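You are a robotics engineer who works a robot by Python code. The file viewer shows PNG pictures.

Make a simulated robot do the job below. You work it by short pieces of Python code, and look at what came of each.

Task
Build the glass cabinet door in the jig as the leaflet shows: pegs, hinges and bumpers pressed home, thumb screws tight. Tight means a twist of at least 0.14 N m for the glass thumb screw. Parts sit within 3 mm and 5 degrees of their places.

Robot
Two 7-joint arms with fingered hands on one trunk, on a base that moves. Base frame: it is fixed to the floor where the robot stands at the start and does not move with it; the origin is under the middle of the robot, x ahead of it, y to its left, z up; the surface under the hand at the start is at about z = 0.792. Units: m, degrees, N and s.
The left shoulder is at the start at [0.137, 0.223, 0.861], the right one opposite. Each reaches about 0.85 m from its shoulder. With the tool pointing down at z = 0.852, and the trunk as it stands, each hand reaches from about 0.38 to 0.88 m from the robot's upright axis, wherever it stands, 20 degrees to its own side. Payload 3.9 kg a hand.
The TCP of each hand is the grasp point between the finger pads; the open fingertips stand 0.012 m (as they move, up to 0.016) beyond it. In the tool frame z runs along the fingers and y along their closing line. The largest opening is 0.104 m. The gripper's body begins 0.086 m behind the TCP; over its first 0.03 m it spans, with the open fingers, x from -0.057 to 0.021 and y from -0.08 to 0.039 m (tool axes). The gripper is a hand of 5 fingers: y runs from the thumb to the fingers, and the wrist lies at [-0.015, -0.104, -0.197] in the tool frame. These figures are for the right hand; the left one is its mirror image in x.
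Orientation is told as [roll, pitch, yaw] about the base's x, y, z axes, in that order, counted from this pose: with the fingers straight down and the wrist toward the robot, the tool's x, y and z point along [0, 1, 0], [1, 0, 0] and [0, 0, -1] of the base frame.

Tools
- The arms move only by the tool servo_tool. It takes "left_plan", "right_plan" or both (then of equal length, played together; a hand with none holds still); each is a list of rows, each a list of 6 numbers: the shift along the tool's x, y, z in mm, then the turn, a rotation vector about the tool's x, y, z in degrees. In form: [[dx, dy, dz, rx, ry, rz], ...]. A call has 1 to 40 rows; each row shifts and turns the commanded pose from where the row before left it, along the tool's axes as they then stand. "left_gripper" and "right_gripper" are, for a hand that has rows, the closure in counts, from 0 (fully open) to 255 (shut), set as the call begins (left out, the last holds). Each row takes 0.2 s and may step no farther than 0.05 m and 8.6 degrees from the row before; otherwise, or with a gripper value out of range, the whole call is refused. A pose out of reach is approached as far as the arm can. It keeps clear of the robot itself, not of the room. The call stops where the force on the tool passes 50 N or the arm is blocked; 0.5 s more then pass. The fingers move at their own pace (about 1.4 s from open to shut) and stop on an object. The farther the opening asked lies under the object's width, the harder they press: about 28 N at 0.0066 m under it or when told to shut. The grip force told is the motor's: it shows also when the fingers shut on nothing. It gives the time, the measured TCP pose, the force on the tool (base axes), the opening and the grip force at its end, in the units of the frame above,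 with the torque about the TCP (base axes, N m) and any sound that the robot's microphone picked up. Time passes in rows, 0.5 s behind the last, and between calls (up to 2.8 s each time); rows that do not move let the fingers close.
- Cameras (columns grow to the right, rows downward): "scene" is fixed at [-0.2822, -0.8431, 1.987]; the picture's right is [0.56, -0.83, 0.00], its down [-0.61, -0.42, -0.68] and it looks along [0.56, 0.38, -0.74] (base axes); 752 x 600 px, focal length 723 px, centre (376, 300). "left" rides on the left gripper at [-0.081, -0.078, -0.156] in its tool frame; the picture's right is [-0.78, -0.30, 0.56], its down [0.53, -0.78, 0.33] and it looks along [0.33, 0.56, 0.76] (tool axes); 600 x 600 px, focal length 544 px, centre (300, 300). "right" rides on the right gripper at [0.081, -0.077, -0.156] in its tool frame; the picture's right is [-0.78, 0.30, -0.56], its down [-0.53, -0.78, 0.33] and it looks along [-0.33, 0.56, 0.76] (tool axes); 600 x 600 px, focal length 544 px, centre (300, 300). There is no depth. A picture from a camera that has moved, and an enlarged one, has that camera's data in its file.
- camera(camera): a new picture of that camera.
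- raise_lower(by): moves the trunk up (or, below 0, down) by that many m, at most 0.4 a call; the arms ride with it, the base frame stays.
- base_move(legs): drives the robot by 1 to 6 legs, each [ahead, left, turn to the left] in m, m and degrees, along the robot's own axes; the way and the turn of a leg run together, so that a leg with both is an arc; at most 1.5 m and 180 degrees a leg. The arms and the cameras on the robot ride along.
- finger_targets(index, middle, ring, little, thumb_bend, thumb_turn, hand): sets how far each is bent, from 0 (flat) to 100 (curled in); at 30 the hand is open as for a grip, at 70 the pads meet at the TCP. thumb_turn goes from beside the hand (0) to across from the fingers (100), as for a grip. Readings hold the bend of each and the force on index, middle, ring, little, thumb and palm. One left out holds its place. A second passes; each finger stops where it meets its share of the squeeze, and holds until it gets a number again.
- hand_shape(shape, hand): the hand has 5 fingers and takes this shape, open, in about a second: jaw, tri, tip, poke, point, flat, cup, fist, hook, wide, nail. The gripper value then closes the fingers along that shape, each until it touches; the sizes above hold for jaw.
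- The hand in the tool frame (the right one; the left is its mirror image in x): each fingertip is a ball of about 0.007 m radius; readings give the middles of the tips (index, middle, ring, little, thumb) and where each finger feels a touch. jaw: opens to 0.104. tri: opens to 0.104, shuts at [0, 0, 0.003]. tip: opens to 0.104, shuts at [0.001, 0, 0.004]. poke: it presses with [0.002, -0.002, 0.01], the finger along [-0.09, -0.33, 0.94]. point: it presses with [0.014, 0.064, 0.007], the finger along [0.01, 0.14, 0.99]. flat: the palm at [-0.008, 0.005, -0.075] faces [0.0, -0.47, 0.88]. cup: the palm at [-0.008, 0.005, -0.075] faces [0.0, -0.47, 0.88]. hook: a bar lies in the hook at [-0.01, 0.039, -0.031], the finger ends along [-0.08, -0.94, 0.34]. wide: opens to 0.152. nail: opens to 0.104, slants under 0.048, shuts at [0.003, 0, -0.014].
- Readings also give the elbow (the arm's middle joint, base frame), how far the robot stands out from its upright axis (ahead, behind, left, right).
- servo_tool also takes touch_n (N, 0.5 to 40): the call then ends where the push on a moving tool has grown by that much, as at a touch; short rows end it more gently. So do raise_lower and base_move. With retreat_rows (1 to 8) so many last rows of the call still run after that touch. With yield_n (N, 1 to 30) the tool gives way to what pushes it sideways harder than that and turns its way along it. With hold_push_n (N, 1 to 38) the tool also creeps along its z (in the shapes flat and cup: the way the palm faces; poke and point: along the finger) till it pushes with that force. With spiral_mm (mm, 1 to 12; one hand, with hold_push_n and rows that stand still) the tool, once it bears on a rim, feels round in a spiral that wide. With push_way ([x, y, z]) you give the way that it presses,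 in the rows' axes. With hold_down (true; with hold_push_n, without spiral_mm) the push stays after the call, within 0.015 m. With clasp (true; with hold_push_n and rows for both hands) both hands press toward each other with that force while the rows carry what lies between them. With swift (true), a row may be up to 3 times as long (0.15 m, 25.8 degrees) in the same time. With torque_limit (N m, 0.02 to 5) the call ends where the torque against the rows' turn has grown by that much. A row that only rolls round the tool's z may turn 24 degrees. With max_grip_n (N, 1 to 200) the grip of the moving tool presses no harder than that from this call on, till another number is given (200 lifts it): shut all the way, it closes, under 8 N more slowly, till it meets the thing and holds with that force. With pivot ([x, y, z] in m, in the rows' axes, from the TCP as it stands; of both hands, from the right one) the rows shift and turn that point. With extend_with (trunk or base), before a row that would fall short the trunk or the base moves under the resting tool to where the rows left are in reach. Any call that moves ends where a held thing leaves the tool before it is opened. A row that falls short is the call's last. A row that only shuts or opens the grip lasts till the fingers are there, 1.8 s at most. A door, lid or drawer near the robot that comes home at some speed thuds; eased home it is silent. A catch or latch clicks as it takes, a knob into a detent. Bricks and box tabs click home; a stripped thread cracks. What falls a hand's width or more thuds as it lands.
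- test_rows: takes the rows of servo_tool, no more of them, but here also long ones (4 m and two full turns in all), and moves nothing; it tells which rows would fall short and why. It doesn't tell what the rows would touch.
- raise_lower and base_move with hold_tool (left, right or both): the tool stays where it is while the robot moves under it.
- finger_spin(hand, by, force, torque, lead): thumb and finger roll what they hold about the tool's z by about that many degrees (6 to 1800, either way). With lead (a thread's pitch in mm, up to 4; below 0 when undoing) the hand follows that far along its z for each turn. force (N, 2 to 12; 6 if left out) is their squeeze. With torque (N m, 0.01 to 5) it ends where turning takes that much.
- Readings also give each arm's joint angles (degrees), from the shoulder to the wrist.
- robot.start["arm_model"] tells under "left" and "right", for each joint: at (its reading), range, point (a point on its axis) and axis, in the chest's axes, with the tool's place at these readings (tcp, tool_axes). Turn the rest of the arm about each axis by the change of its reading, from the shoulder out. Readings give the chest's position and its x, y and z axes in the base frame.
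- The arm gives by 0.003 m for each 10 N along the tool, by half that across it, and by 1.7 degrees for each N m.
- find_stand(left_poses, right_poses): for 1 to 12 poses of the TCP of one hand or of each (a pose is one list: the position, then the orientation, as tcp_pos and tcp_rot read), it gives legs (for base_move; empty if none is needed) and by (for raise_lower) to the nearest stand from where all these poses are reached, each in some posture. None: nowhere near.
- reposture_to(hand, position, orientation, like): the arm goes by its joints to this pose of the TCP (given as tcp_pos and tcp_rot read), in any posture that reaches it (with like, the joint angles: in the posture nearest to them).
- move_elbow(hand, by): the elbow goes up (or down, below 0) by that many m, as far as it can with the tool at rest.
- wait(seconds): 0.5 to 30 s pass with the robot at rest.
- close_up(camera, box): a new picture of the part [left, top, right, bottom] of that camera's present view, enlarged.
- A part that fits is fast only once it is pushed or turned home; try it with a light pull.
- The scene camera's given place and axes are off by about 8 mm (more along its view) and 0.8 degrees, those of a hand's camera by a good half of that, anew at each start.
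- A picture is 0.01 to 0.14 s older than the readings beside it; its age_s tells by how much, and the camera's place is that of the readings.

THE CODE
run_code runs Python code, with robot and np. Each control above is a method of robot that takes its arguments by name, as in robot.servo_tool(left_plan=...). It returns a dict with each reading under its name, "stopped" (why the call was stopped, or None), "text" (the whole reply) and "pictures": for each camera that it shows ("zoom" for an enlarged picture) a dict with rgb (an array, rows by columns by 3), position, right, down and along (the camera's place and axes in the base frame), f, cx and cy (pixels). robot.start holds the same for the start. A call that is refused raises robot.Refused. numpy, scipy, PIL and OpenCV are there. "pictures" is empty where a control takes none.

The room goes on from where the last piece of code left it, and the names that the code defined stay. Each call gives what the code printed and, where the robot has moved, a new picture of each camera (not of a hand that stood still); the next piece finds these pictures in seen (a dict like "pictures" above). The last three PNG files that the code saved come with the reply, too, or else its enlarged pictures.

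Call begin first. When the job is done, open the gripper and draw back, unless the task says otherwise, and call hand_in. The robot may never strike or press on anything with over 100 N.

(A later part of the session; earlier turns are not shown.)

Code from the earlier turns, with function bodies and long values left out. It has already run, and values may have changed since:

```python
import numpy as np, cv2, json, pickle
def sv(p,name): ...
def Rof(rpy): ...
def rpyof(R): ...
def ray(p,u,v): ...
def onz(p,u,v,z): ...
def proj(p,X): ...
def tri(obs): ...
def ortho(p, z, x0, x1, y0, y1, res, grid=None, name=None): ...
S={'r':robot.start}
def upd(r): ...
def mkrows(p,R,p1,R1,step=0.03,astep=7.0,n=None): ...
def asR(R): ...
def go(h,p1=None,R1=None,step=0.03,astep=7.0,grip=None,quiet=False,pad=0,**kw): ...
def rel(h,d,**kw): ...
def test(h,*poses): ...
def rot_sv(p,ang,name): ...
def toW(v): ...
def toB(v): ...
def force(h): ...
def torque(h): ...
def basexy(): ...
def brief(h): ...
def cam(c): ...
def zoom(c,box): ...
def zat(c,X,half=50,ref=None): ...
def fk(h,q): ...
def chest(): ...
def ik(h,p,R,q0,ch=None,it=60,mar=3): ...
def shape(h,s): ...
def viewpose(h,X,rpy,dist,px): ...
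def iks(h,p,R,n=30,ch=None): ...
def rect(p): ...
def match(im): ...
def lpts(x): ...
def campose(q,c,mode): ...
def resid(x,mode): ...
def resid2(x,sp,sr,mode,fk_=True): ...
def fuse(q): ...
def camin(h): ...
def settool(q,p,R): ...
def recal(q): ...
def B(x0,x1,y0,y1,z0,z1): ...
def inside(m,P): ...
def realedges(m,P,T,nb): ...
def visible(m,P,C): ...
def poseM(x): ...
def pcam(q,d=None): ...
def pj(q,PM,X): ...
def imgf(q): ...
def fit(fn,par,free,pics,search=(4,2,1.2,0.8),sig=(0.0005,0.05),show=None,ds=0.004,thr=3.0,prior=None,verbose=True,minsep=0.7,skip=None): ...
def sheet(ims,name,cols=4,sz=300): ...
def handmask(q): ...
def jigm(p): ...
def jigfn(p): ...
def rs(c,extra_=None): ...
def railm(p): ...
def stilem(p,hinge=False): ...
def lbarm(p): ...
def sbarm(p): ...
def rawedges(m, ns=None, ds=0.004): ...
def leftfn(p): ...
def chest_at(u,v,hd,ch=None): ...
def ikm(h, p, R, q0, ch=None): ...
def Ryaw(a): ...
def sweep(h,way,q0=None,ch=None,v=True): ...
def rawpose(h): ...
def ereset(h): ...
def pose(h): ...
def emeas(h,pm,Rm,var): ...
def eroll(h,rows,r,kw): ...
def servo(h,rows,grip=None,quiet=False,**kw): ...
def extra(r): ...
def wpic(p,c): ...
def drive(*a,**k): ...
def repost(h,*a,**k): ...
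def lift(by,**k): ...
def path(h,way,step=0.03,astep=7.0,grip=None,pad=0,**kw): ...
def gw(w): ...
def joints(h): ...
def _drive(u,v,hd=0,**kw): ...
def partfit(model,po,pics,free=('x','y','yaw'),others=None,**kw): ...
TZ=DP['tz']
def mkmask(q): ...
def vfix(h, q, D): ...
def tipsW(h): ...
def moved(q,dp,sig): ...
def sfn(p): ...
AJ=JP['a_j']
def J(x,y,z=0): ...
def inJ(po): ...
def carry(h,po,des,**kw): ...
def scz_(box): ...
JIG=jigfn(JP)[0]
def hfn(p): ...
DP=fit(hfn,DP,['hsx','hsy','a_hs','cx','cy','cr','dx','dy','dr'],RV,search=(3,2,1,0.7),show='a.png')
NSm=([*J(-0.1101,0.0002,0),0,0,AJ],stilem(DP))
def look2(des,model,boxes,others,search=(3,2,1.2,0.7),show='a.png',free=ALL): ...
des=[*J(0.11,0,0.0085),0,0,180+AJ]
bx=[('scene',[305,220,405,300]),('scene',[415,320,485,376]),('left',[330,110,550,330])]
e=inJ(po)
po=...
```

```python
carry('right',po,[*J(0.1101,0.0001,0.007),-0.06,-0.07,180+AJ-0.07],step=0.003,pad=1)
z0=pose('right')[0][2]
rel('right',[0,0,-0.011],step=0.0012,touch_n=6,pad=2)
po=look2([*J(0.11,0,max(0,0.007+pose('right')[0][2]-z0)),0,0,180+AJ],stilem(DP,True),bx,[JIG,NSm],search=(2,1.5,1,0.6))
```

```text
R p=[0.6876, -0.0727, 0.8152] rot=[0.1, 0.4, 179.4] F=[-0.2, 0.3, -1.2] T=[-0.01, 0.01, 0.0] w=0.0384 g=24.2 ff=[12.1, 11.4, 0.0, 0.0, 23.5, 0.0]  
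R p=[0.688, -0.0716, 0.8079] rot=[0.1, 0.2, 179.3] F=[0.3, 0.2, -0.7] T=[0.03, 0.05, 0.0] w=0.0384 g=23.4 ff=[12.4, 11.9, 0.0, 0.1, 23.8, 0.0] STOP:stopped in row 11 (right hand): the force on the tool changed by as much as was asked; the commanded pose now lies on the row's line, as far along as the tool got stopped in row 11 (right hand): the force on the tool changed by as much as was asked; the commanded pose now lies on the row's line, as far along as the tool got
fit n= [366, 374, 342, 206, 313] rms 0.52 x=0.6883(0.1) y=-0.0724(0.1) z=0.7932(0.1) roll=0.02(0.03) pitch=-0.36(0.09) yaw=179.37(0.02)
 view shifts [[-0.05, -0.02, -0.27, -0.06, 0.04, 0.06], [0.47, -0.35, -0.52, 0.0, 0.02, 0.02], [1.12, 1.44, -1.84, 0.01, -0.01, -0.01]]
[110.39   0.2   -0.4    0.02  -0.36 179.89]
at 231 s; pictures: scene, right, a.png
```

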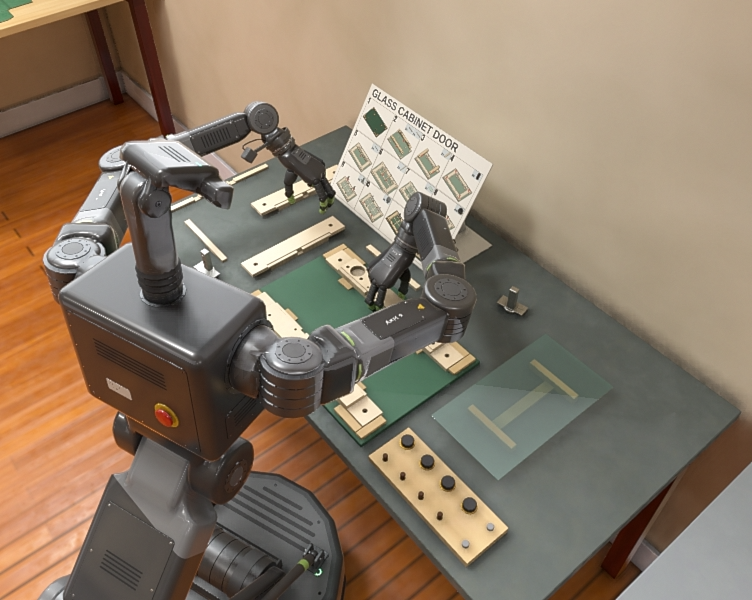

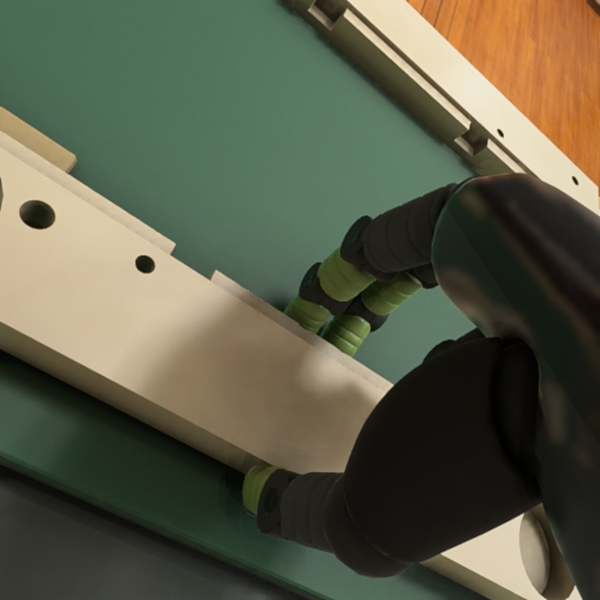

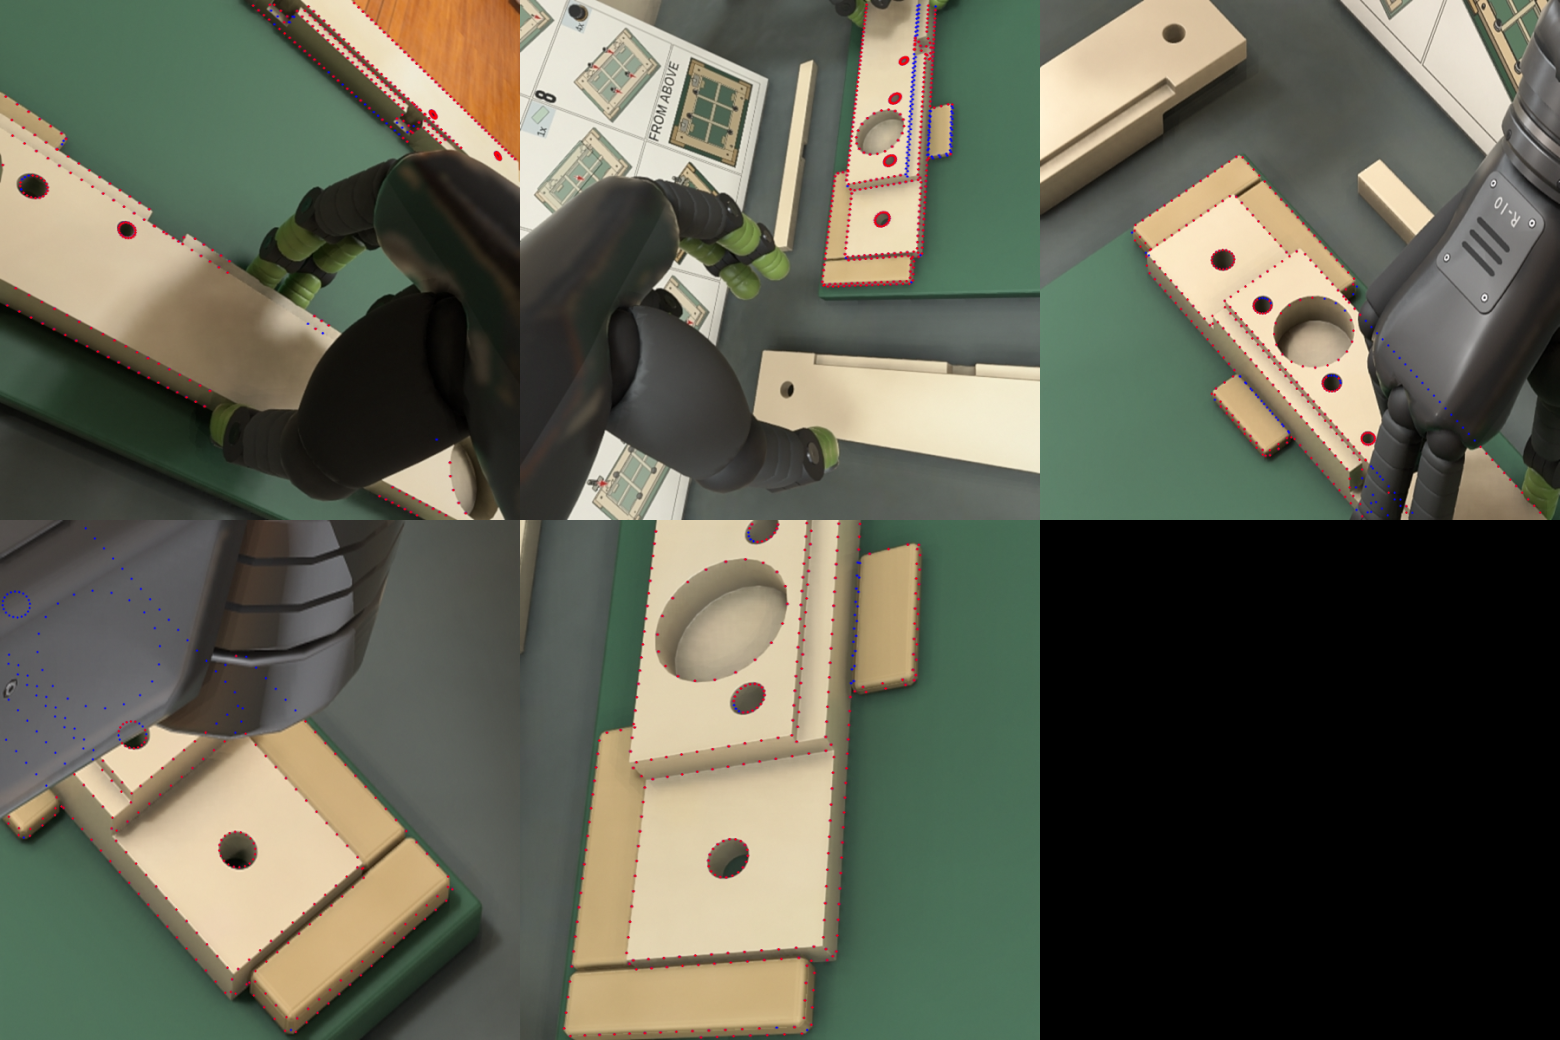

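```python
servo('right',[[0]*6]*3,gw(0.066))
rel('right',[0,0,0.06],step=0.015)
path('right',[([0.66,-0.22,0.93],[0,0,150]),([0.62,-0.36,0.95],[0,0,90]),([0.62,-0.40,0.97],[0,0,70])]);joints('right')
FSm=([*J(0.1103,0.0002,0),0,0,180+AJ-0.08],stilem(DP,True))
for st in((0.12,-0.35,0),(0.12,-0.35,25),(0.1,-0.4,30),(0.15,-0.2,0)):
    print(st);sweep('left',[([0.55,-0.15,0.9],[0,0,0]),([0.578,-0.2,0.88],[0,0,45]),([0.578,-0.257,0.88],[0,0,90]),([0.578,-0.257,0.806],[0,0,90])],q0=[80,40,-60,100,50,-70,50],ch=chest_at(*st))
print();sweep('left',[([0.64,0.229,0.88],[0,0,-90]),([0.64,0.229,0.794],[0,0,-90]),([0.578,0.113,0.806],[0,0,-90]),([0.777,0.398,0.794],[0,0,-90])],ch=chest_at(0.16,0.05,-15));
```

```text
R p=[0.6879, -0.0716, 0.8077] rot=[0.1, 0.4, 179.3] F=[0.2, -0.0, -0.1] T=[0.01, -0.01, 0.03] w=0.0673 g=0.0 ff=[0.1, 0.1, 0.0, 0.1, 0.1, 0.0]  
R p=[0.6884, -0.0719, 0.8675] rot=[0.1, 0.4, 179.3] F=[0.6, 0.6, -0.8] T=[-0.01, -0.0, 0.02] w=0.0676 g=0.1 ff=[0.1, 0.0, 0.0, 0.0, 0.1, 0.0]  
R p=[0.6198, -0.3998, 0.9691] rot=[0.3, -0.2, 70.0] F=[0.8, -0.2, 0.0] T=[-0.0, 0.01, -0.01] w=0.0676 g=0.2 ff=[0.0, 0.1, 0.0, 0.0, 0.0, 0.1]  
right [85.0, 108.6, -69.1, 114.7, 123.4, -70.6, -45.0] elbow [ 0.32  -0.623  1.125]
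(0.12, -0.35, 0)
[ 0.55 -0.15  0.9 ] [0. 0. 0.] margin 11 [ 76.  58. -68. 133.  51. -88.  69.] elbow [0.34 0.14 1.04]
[ 0.578 -0.2    0.88 ] [ 0.  0. 45.] margin 11 [ 102.   32. -102.  117.   62. -104.  128.] elbow [0.44 0.03 1.13]
[ 0.578 -0.257  0.88 ] [ 0.  0. 90.] margin 6 [ 114.    9. -117.   91.   99. -102.  166.] elbow [ 0.47 -0.1   1.19]
[ 0.578 -0.257  0.806] [ 0.  0. 90.] margin 4 [ 106.    6. -121.   89.   94.  -97.  168.] elbow [ 0.48 -0.11  1.15]
(0.12, -0.35, 25)
[ 0.55 -0.15  0.9 ] [0. 0. 0.] margin 32 [ 82.  26. -75. 112.  51. -82.  57.] elbow [0.27 0.11 1.03]
[ 0.578 -0.2    0.88 ] [ 0.  0. 45.] margin 11 [  91.    4.  -89.   96.   50. -104.  107.] elbow [0.36 0.01 1.07]
[ 0.578 -0.257  0.88 ] [ 0.  0. 90.] margin 3 [ 105.  -20. -106.   65.   86. -108.  146.] elbow [ 0.39 -0.12  1.14]
[ 0.578 -0.257  0.806] [ 0.  0. 90.] margin 3 [  91.  -20. -104.   62.   72. -108.  146.] elbow [ 0.39 -0.12  1.07]
(0.1, -0.4, 30)
[ 0.55 -0.15  0.9 ] [0. 0. 0.] margin 38 [ 82.  24. -73. 102.  54. -77.  45.] elbow [0.22 0.06 1.03]
[ 0.578 -0.2    0.88 ] [ 0.  0. 45.] margin 16 [ 88.   3. -85.  89.  45. -99.  95.] elbow [ 0.3  -0.03  1.06]
[ 0.578 -0.257  0.88 ] [ 0.  0. 90.] margin 3 [  99.  -20.  -99.   59.   73. -110.  135.] elbow [ 0.35 -0.15  1.11]
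[ 0.578 -0.257  0.806] [ 0.  0. 90.] margin -1 [  83.  -20.  -91.   56.   51. -112.  132.] elbow [ 0.34 -0.16  1.03]
(0.15, -0.2, 0)
[ 0.55 -0.15  0.9 ] [0. 0. 0.] margin 14 [  89.   29.  -84.  130.   50. -101.   95.] elbow [0.48 0.16 1.07]
[ 0.578 -0.2    0.88 ] [ 0.  0. 45.] margin 14 [ 109.    4. -107.  104.   77. -101.  143.] elbow [0.51 0.03 1.17]
[ 0.578 -0.257  0.88 ] [ 0.  0. 90.] margin 4 [ 113.  -16. -116.   71.  110. -104.  168.] elbow [ 0.49 -0.09  1.18]
[ 0.578 -0.257  0.806] [ 0.  0. 90.] margin 3 [ 106.  -20. -124.   68.  108.  -97.  169.] elbow [ 0.49 -0.1   1.14]

[0.64  0.229 0.88 ] [  0.   0. -90.] margin 38 [ 75.  76. -69. 106. 113. -66. -51.] elbow [0.43 0.53 1.07]
[0.64  0.229 0.794] [  0.   0. -90.] margin 41 [ 64.  73. -71. 103. 110. -57. -58.] elbow [0.43 0.53 1.05]
[0.578 0.113 0.806] [  0.   0. -90.] margin 25 [ 66.  63. -73. 119.  89. -53. -27.] elbow [0.47 0.49 1.02]
[0.777 0.398 0.794] [  0.   0. -90.] margin 28 [ 71.  57. -62.  42. 114. -87. -96.] elbow [0.49 0.47 1.03]
at 239 s; pictures: scene, right
```

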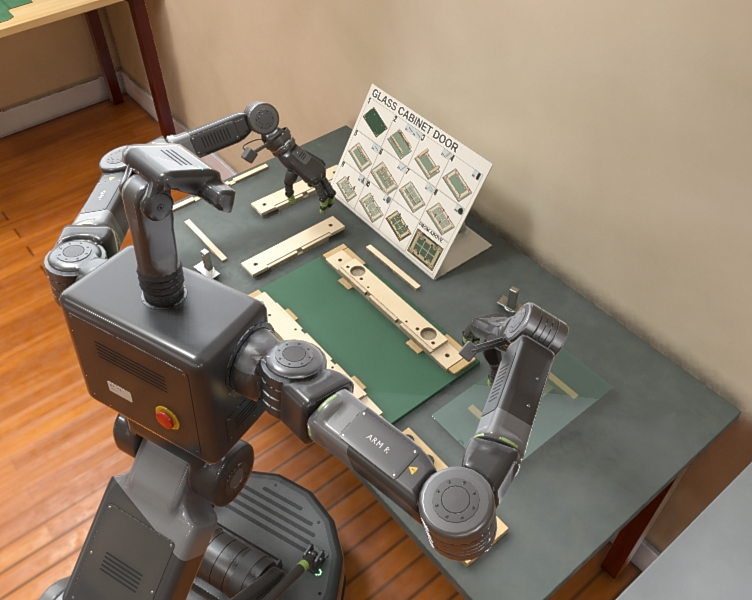

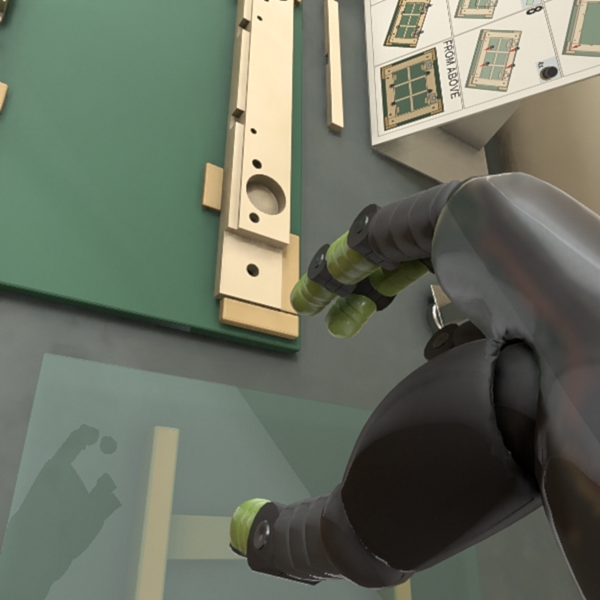

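```python
go('left',[0.52,0.32,0.97],[0,0,-50])
drive(0.14,0.04,-12)
print(brief('left'));print(brief('right'))
R1=[DP['r1x'],DP['r1y'],TZ,0,0,DP['a_r1']]
go('left',[R1[0],R1[1],0.84],[0,0,-90+R1[5]],pad=2);joints('left')
q=cam('left')
R1,D=partfit(railm(DP),R1,[q],others=[JIG,NSm,FSm],sig=(0.002,0.08),show='a.png');vfix('left',q,D[0]);print(brief('left'))
```

```text
L p=[0.5187, 0.3189, 0.9694] rot=[-0.1, -0.1, -50.0] F=[-0.1, -0.2, -0.5] T=[0.02, 0.02, -0.01] w=0.0671 g=0.1 ff=[0.1, 0.0, 0.0, 0.0, 0.0, 0.0]  
base [  0.1384   0.0373 -10.5   ] None 
L p=[0.6514, 0.2212, 0.9704] rot=[-0.2, 0.3, -81.4] F=[0.2, 0.3, 0.1] T=[0.03, 0.03, -0.01] w=0.0671 g=0.0 ff=[0.0, 0.0, 0.0, 0.1, 0.0, 0.0]
R p=[0.3642, -0.4464, 0.9699] rot=[0.4, -0.3, 38.8] F=[0.0, -0.5, 0.3] T=[0.02, 0.01, -0.01] w=0.0676 g=0.0 ff=[0.0, 0.1, 0.1, 0.1, 0.0, 0.1]
L p=[0.6399, 0.2296, 0.841] rot=[0.1, 0.1, -90.4] F=[-0.4, -0.8, 0.3] T=[-0.01, -0.0, 0.01] w=0.0671 g=0.1 ff=[0.1, 0.1, 0.0, 0.0, 0.0, 0.1]  
left [74.8, 67.1, -73.2, 97.0, 112.1, -65.9, -57.8] elbow [0.41  0.512 1.052]
fit n= [604] rms 0.49 x=0.6397(0.2) y=0.2297(0.1) yaw=-0.50(0.04)
 view shifts [[-0.71, 0.13, 1.29, 0.08, 0.08, 0.05]]
L p=[0.6389, 0.2298, 0.8421] rot=[-0.0, 0.2, -90.3] F=[-0.4, -0.8, 0.3] T=[-0.01, -0.0, 0.01] w=0.0671 g=0.1 ff=[0.1, 0.1, 0.0, 0.0, 0.0, 0.1]
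at 245 s; pictures: scene, right, left, a.png
```

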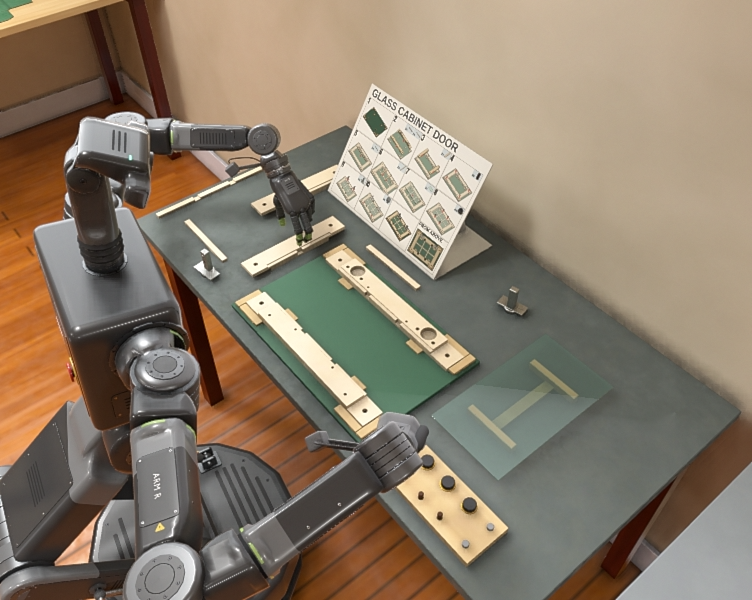

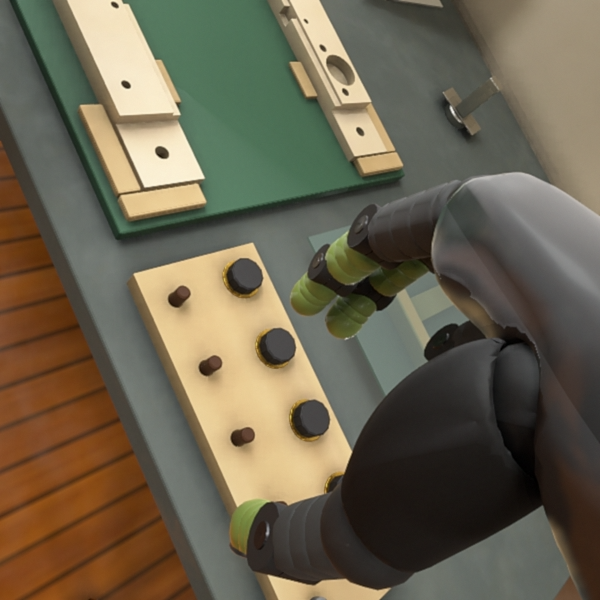

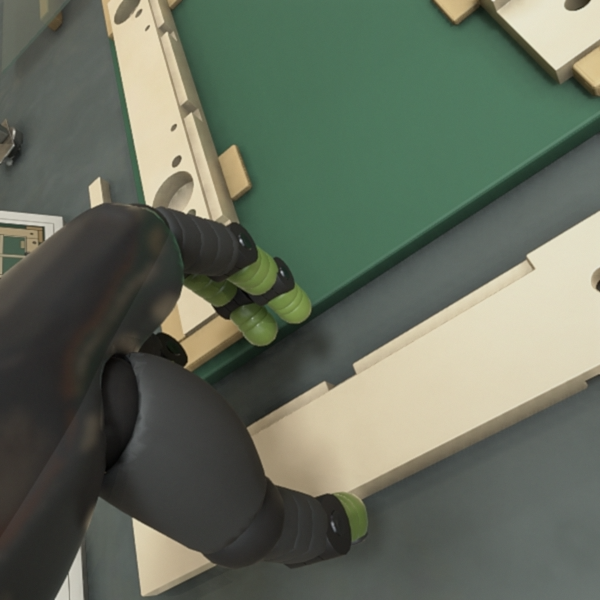

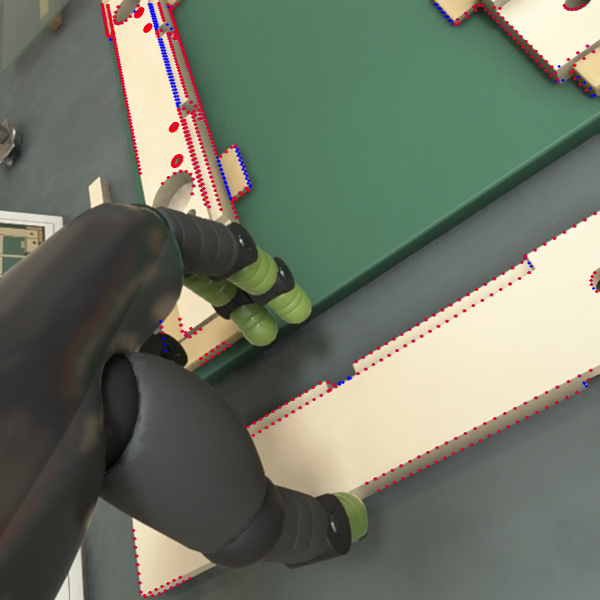

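```python
r=go('left',[R1[0],R1[1],0.7945],[0,0,-90+R1[5]],step=0.008,touch_n=4,pad=1)
if not r['stopped']:
    servo('left',[[0]*6]*5,255,max_grip_n=24);print(S['left_fingertips'])
    rel('left',[0,0,0.02],step=0.008,pad=1,quiet=True)
    path('left',[([R1[0],R1[1],0.86],None),(J(0,0.186,0.06),[0,0,-90+AJ]),(J(0,0.186,0.013+0.016),None)],step=0.02,pad=2)
    p=viewpose('right',J(0,0.15,0.01),[0,0,75],0.36,(150,200));print(p)
    go('right',[0.5,-0.25,0.97],[0,0,70],quiet=True);go('right',p,[0,0,75],pad=1)
    bx=[('scene',[230,225,360,329])]
    po=look2([*J(0,0.186,0.016),0,0,AJ],railm(DP),bx,[JIG,NSm,FSm],search=(4,3,2,1.2,0.7))
```

```text
L p=[0.6399, 0.2297, 0.7943] rot=[0.1, -0.2, -90.5] F=[-0.3, 0.8, -0.8] T=[-0.02, 0.03, 0.02] w=0.0671 g=0.1 ff=[0.0, 0.1, 0.1, 0.1, 0.0, 0.0]  
L p=[0.6401, 0.2297, 0.7942] rot=[0.1, -0.3, -90.4] F=[1.1, -0.1, -0.8] T=[0.02, -0.0, 0.05] w=0.0396 g=24.1 ff=[9.4, 12.6, 0.1, 0.0, 23.1, 0.1]  
[[-0.008, 0.0264, 0.0036], [0.0082, 0.0272, 0.0037], [0.0243, -0.0052, -0.0644], [0.0366, -0.0055, -0.0703], [0.0008, -0.0328, 0.0036]]
L p=[0.5801, 0.1154, 0.8218] rot=[0.1, -0.1, -90.4] F=[0.3, 0.7, -1.1] T=[0.02, 0.01, 0.03] w=0.0379 g=23.8 ff=[10.7, 13.9, 0.0, 0.0, 23.4, 0.0]  
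[ 0.61355154 -0.0725269   0.94588432]
R p=[0.6129, -0.0725, 0.9455] rot=[0.1, -0.0, 74.8] F=[0.2, -0.5, 0.8] T=[-0.0, 0.01, 0.01] w=0.0676 g=0.0 ff=[0.0, 0.0, 0.0, 0.1, 0.0, 0.0]  
fit n= [428, 471, 561] rms 0.55 x=0.5775(0.1) y=0.1168(0.1) z=0.8094(0.1) roll=-0.20(0.18) pitch=-0.46(0.05) yaw=-2.65(0.04)
 view shifts [[0.53, 0.67, -0.21, 0.02, 0.0, -0.01], [-0.31, -0.3, 0.38, 0.07, 0.09, -0.02], [-0.19, -0.21, -0.28, -0.0, -0.04, 0.04]]
[ -2.03 188.37  15.76  -0.2   -0.46  -2.13]
at 259 s; pictures: scene, right, left, a.png
```

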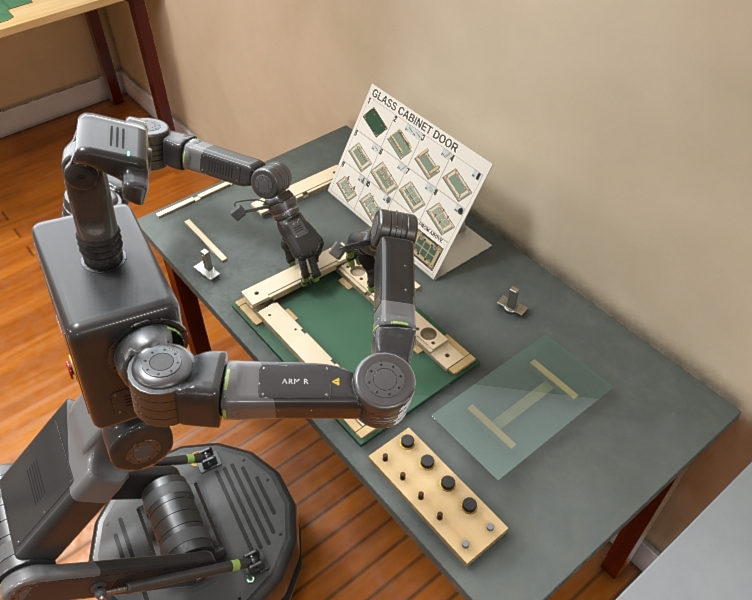

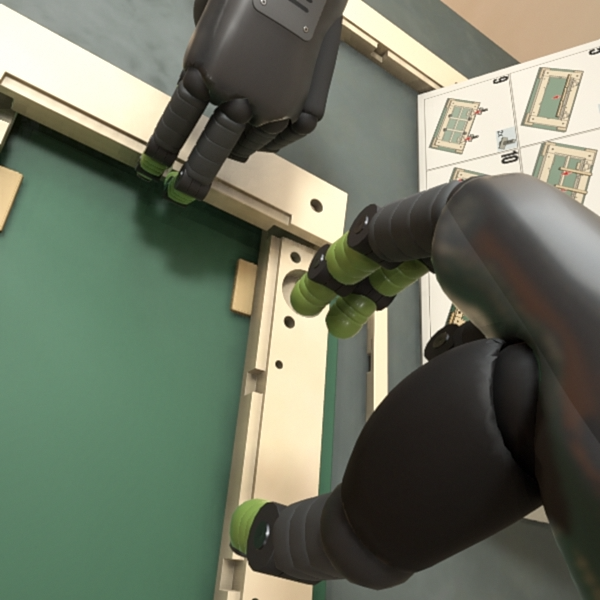

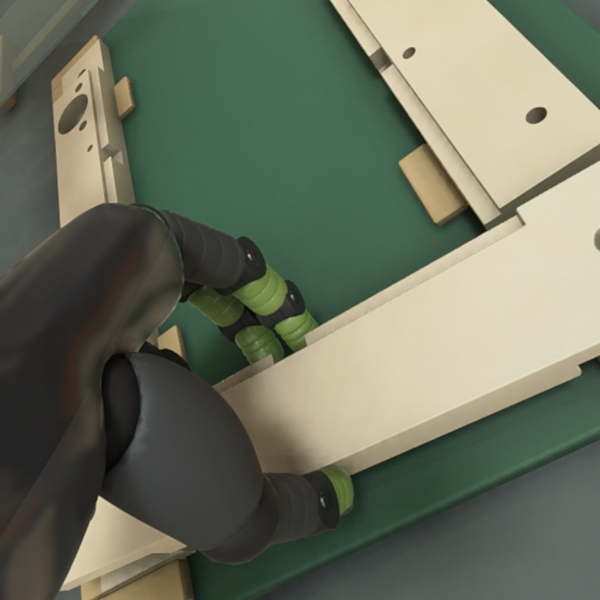

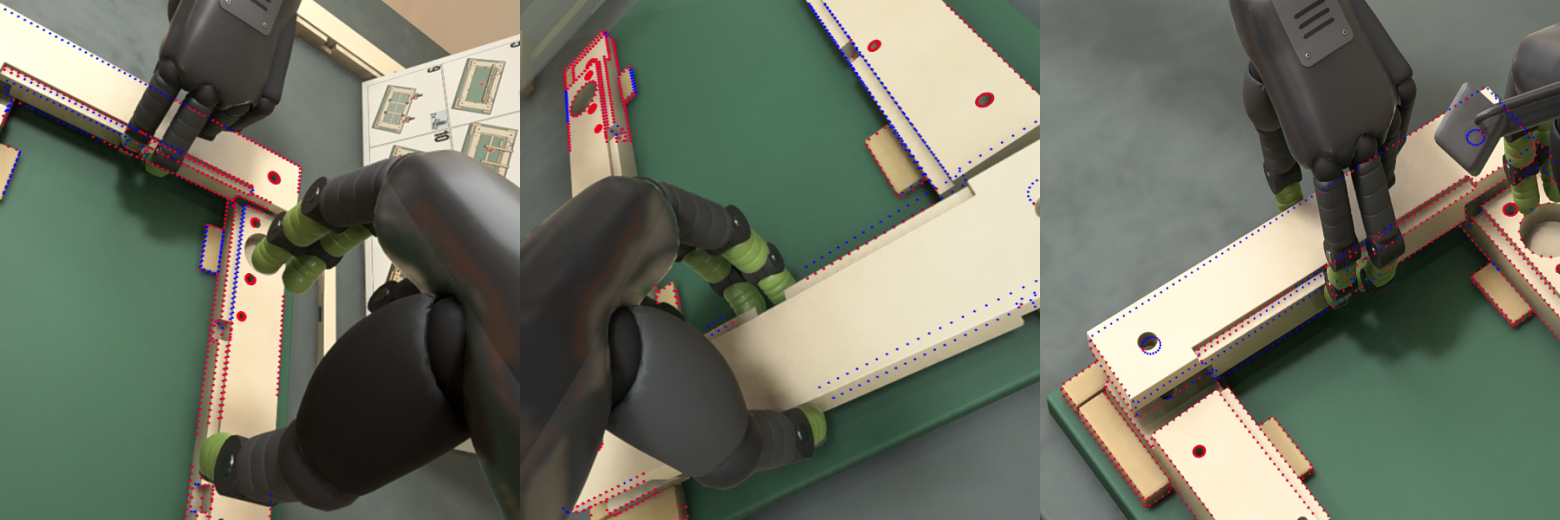

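```python
po=look2([*J(-0.002,0.191,0.016),0,0,AJ-3.2],railm(DP),bx,[JIG,NSm,FSm],search=(5,4,3,2,1.2,0.7))
```

```text
fit n= [509, 551, 706] rms 0.51 x=0.5784(0.1) y=0.1195(0.1) z=0.8081(0.1) roll=0.25(0.08) pitch=-0.81(0.03) yaw=-3.95(0.02)
 view shifts [[0.59, 0.74, -0.28, 0.02, 0.01, -0.06], [-0.35, -0.33, 0.32, 0.06, 0.09, -0.01], [-0.17, -0.45, -0.49, 0.01, -0.04, 0.04]]
[ -1.17 191.06  14.55   0.25  -0.81  -3.44]
at 259 s; pictures: a.png
```

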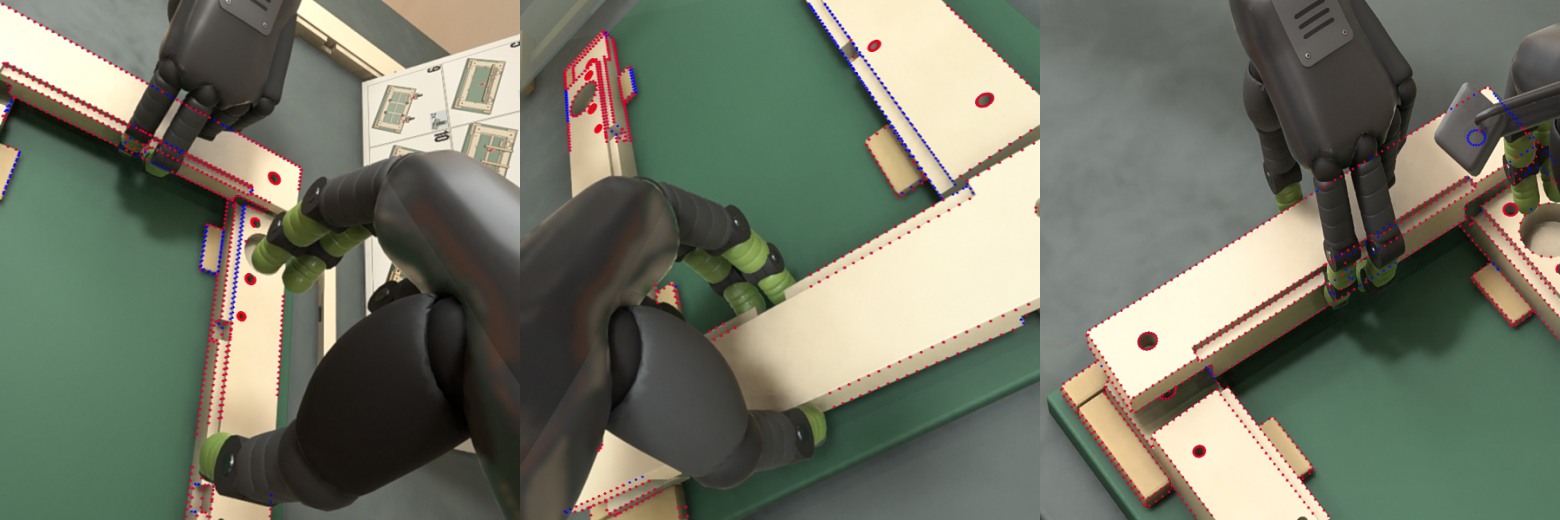

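```python
def align(h,po,des,model,bx,others,tol=(0.35,0.35,0.15),n=4,show='a.png',search=(2.5,1.5,1,0.6)):
    for i in range(n):
        g=1.0 if i==0 else 0.7
        d=np.array(des,float)-np.array(po);d[3:]=(d[3:]+180)%360-180;tg=list(np.array(po)+g*d)
        r=carry(h,po,tg,step=0.003,astep=2,pad=2,quiet=True)
        po=look2(tg,model,bx,others,search=search,show=show)
        d=np.array(des,float)-np.array(po);d[3:]=(d[3:]+180)%360-180
        if abs(d[0])*1e3<tol[0] and abs(d[1])*1e3<tol[1] and abs(d[5])<tol[2]: break
    print(brief(h));return po
_fit=fit
def fit(*a,**k):
    k.setdefault('verbose',VERB);return _fit(*a,**k)
VERB=False
po=align('left',po,[*J(0.0002,0.1860,0.0115),0,0,AJ],railm(DP),bx,[JIG,NSm,FSm])
```

```text
[ -0.9  184.51  12.11  -0.08  -0.11  -0.24]
[ -1.29 185.35  11.67  -0.13  -0.12  -0.26]
[ -0.66 185.53  11.45  -0.15  -0.2    1.28]
[  0.1  185.28  12.1   -0.16  -0.25   0.69]
L p=[0.5838, 0.1124, 0.8184] rot=[-1.1, -0.1, -87.8] F=[-0.1, 0.5, -0.7] T=[-0.0, -0.03, 0.01] w=0.0385 g=24.3 ff=[9.2, 14.9, 0.1, 0.1, 23.0, 0.0]
at 263 s; pictures: scene, left, a.png
```

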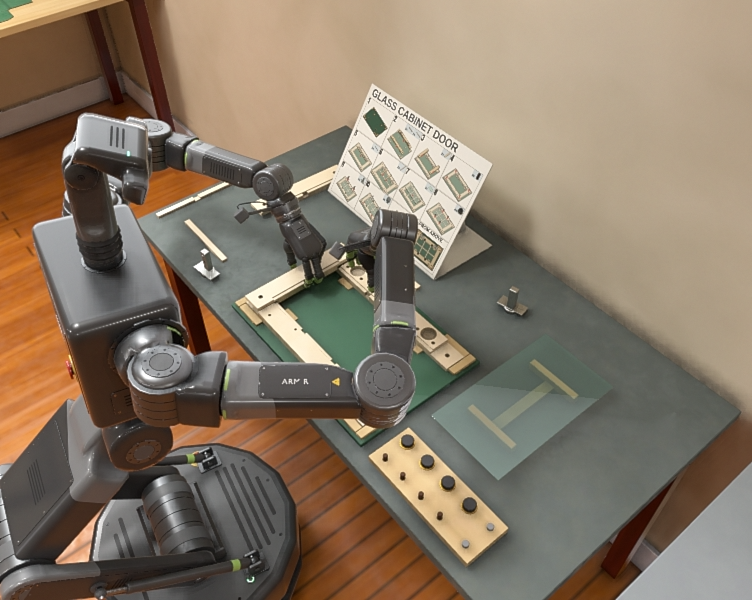

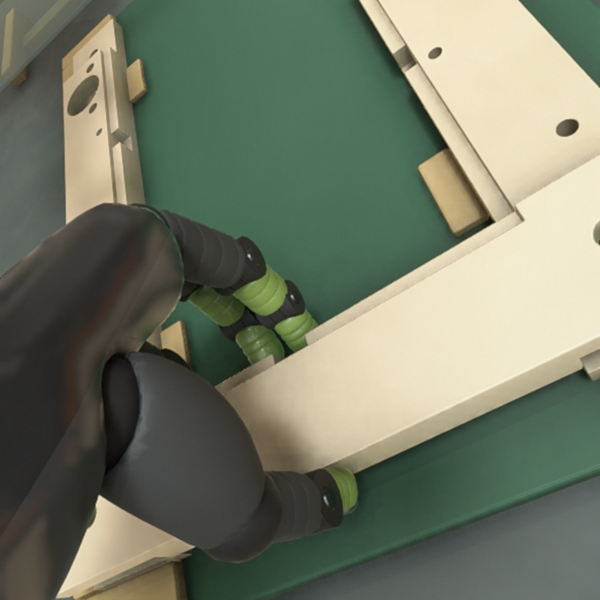

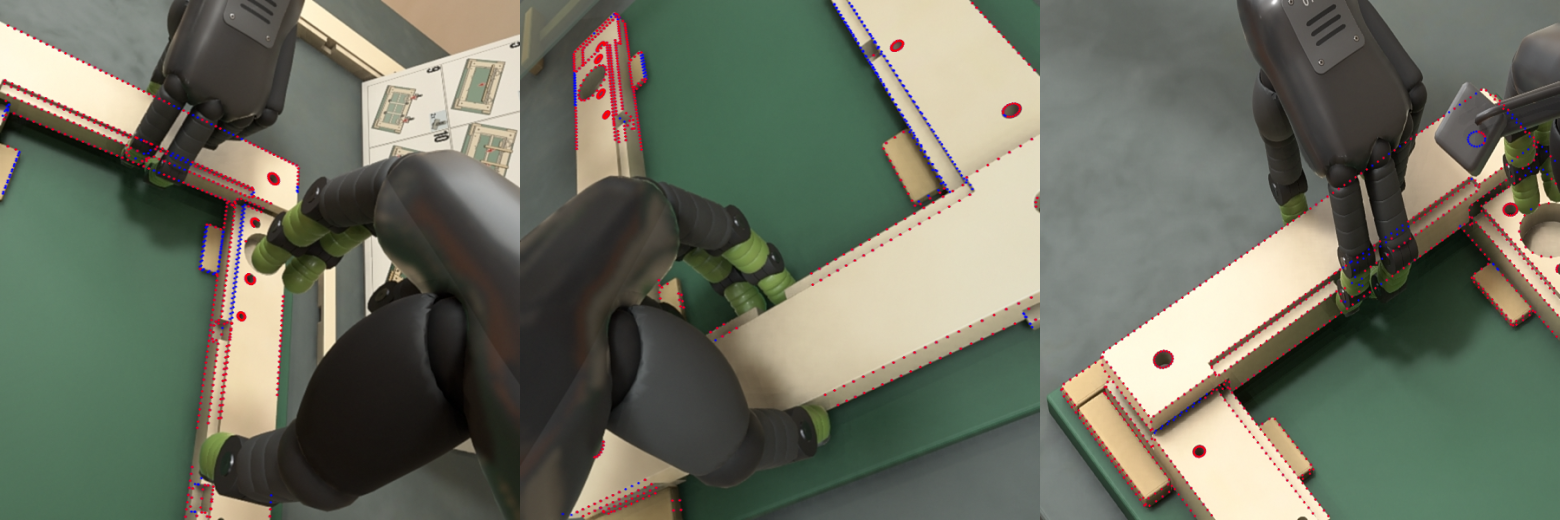

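```python
print(rawpose('left')[0])
po=align('left',po,[*J(0.0002,0.1866,0.0105),0,0,AJ],railm(DP),bx,[JIG,NSm,FSm],n=1,show=None)
e=inJ(po)
if abs(e[0]-0.2)<0.7 and e[1]-abs(e[5])*2.36>184.9:
    z0=rawpose('left')[0][2]
    rel('left',[0,0,-0.014],step=0.0012,touch_n=5,pad=2)
    po=look2([*J(e[0]*1e-3,e[1]*1e-3,max(0,e[2]*1e-3+rawpose('left')[0][2]-z0)),0,0,po[5]],railm(DP),bx,[JIG,NSm,FSm],search=(3,2,1.5,1,0.6))
```

```text
[0.58340076 0.1124637  0.8183    ]
[  1.25 186.96  10.78   0.11   0.14  -0.53]
L p=[0.5841, 0.1136, 0.8171] rot=[-1.4, 0.1, -88.4] F=[0.2, 0.1, -1.7] T=[0.04, 0.0, 0.04] w=0.0383 g=23.6 ff=[9.2, 15.1, 0.0, 0.0, 23.2, 0.1]
at 264 s; pictures: scene, 319_zoom.png
```

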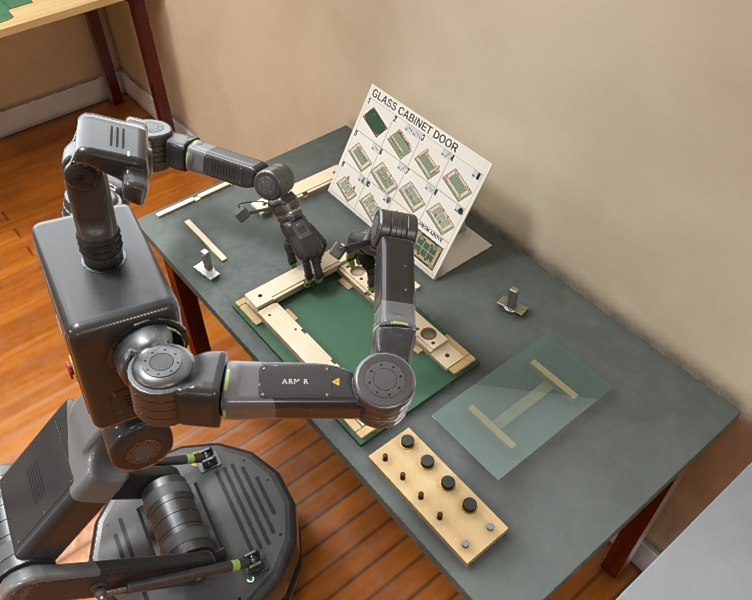

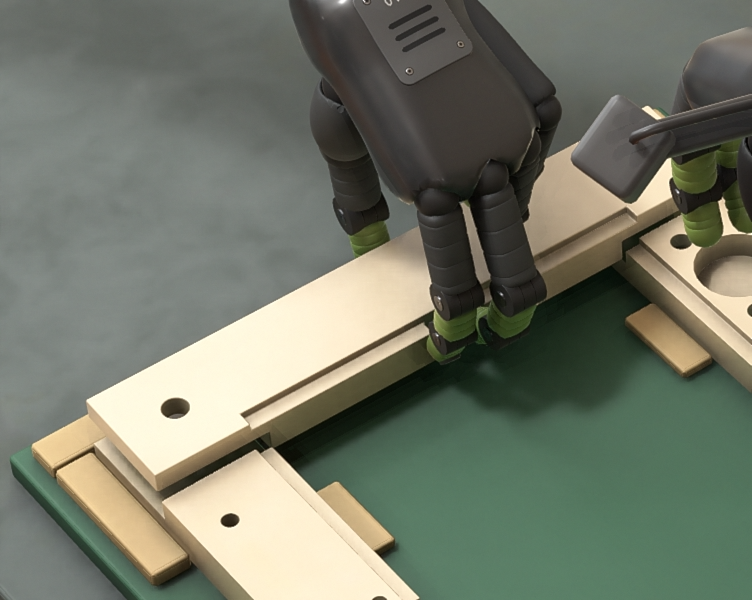

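```python
z0=rawpose('left')[0][2]
rel('left',[-0.001,0,-0.0005],pad=1,quiet=True)
rel('left',[0,0,-0.014],step=0.0012,touch_n=5,pad=2)
po=look2([*J(0.0002,0.1868,max(0,e[2]*1e-3+rawpose('left')[0][2]-z0)),0,0,po[5]],railm(DP),bx,[JIG,NSm,FSm],search=(3,2,1.5,1,0.6))
```

```text
L p=[0.5818, 0.1132, 0.806] rot=[-1.6, 0.1, -88.3] F=[0.0, 0.3, -0.5] T=[-0.02, -0.03, 0.0] w=0.0382 g=23.5 ff=[8.8, 15.6, 0.1, 0.0, 22.9, 0.0] STOP:stopped in row 13 (left hand): the force on the tool changed by as much as was asked; the commanded pose now lies on the row's line, as far along as the tool got stopped in row 13 (left hand): the force on the tool changed by as much as was asked; the commanded pose now lies on the row's line, as far along as the tool got
[  0.11 186.37  -0.06  -0.09  -0.06  -0.5 ]
at 268 s; pictures: scene, left, a.png
```

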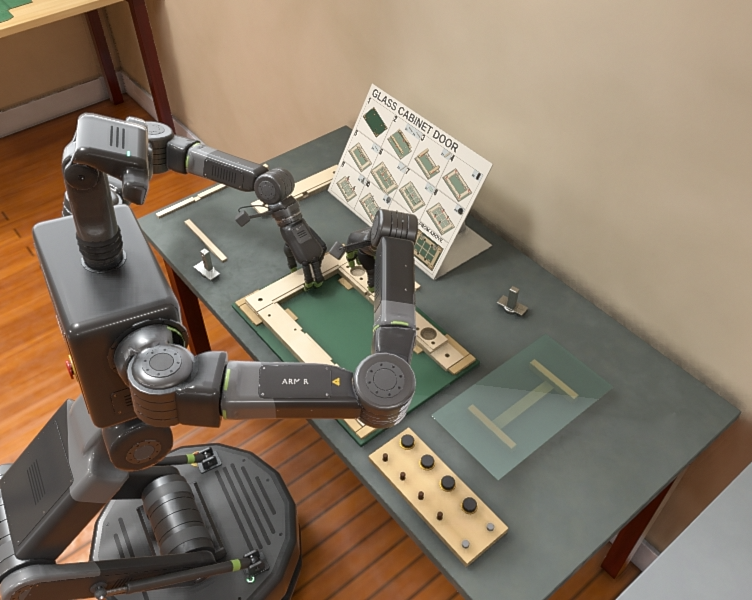

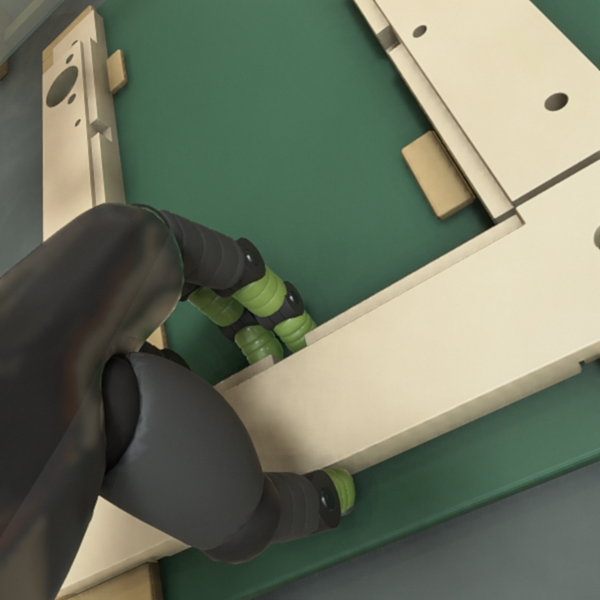

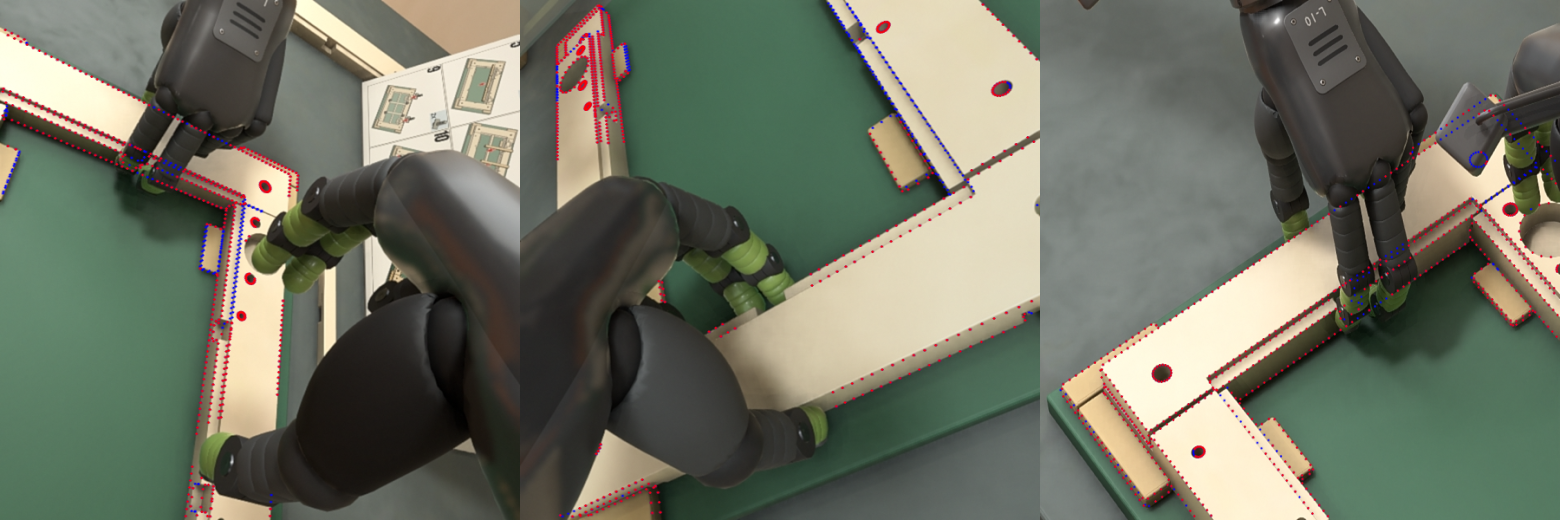

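```python
carry('left',po,[*J(0.0002,0.1850,0.0),po[3],po[4],AJ-0.05],step=0.0005,pad=2)
po=look2([*J(0.0002,0.185,0),0,0,AJ],railm(DP),bx,[JIG,NSm,FSm],search=(2,1.5,1,0.6),show=None)
servo('left',[[0]*6]*3,gw(0.068))
rel('left',[0,0,0.05],step=0.012,pad=1)
po=look2([*J(0.0002,0.185,0),0,0,AJ],railm(DP),bx,[JIG,NSm,FSm],search=(2,1.5,1,0.6),show=None)
```

```text
L p=[0.582, 0.1117, 0.8061] rot=[-1.6, -0.0, -87.8] F=[0.4, -0.2, -0.1] T=[-0.05, 0.05, -0.04] w=0.0382 g=23.8 ff=[8.8, 15.5, 0.1, 0.0, 23.2, 0.0]  
[ -0.69 185.46  -0.18  -0.33  -0.1   -0.21]
L p=[0.5816, 0.1115, 0.8056] rot=[-1.6, -0.0, -87.8] F=[0.6, -0.2, -0.5] T=[-0.01, -0.03, 0.01] w=0.0677 g=0.1 ff=[0.1, 0.1, 0.0, 0.1, 0.0, 0.0]  
L p=[0.5813, 0.1113, 0.8557] rot=[-1.6, -0.0, -87.8] F=[0.1, -0.4, -0.2] T=[0.04, 0.0, -0.03] w=0.0677 g=0.0 ff=[0.1, 0.1, 0.0, 0.0, 0.0, 0.0]  
[ -0.6  185.45  -0.31  -0.44  -0.02  -0.2 ]
at 272 s; pictures: scene, left, 330_zoom.png, 335_zoom.png
```

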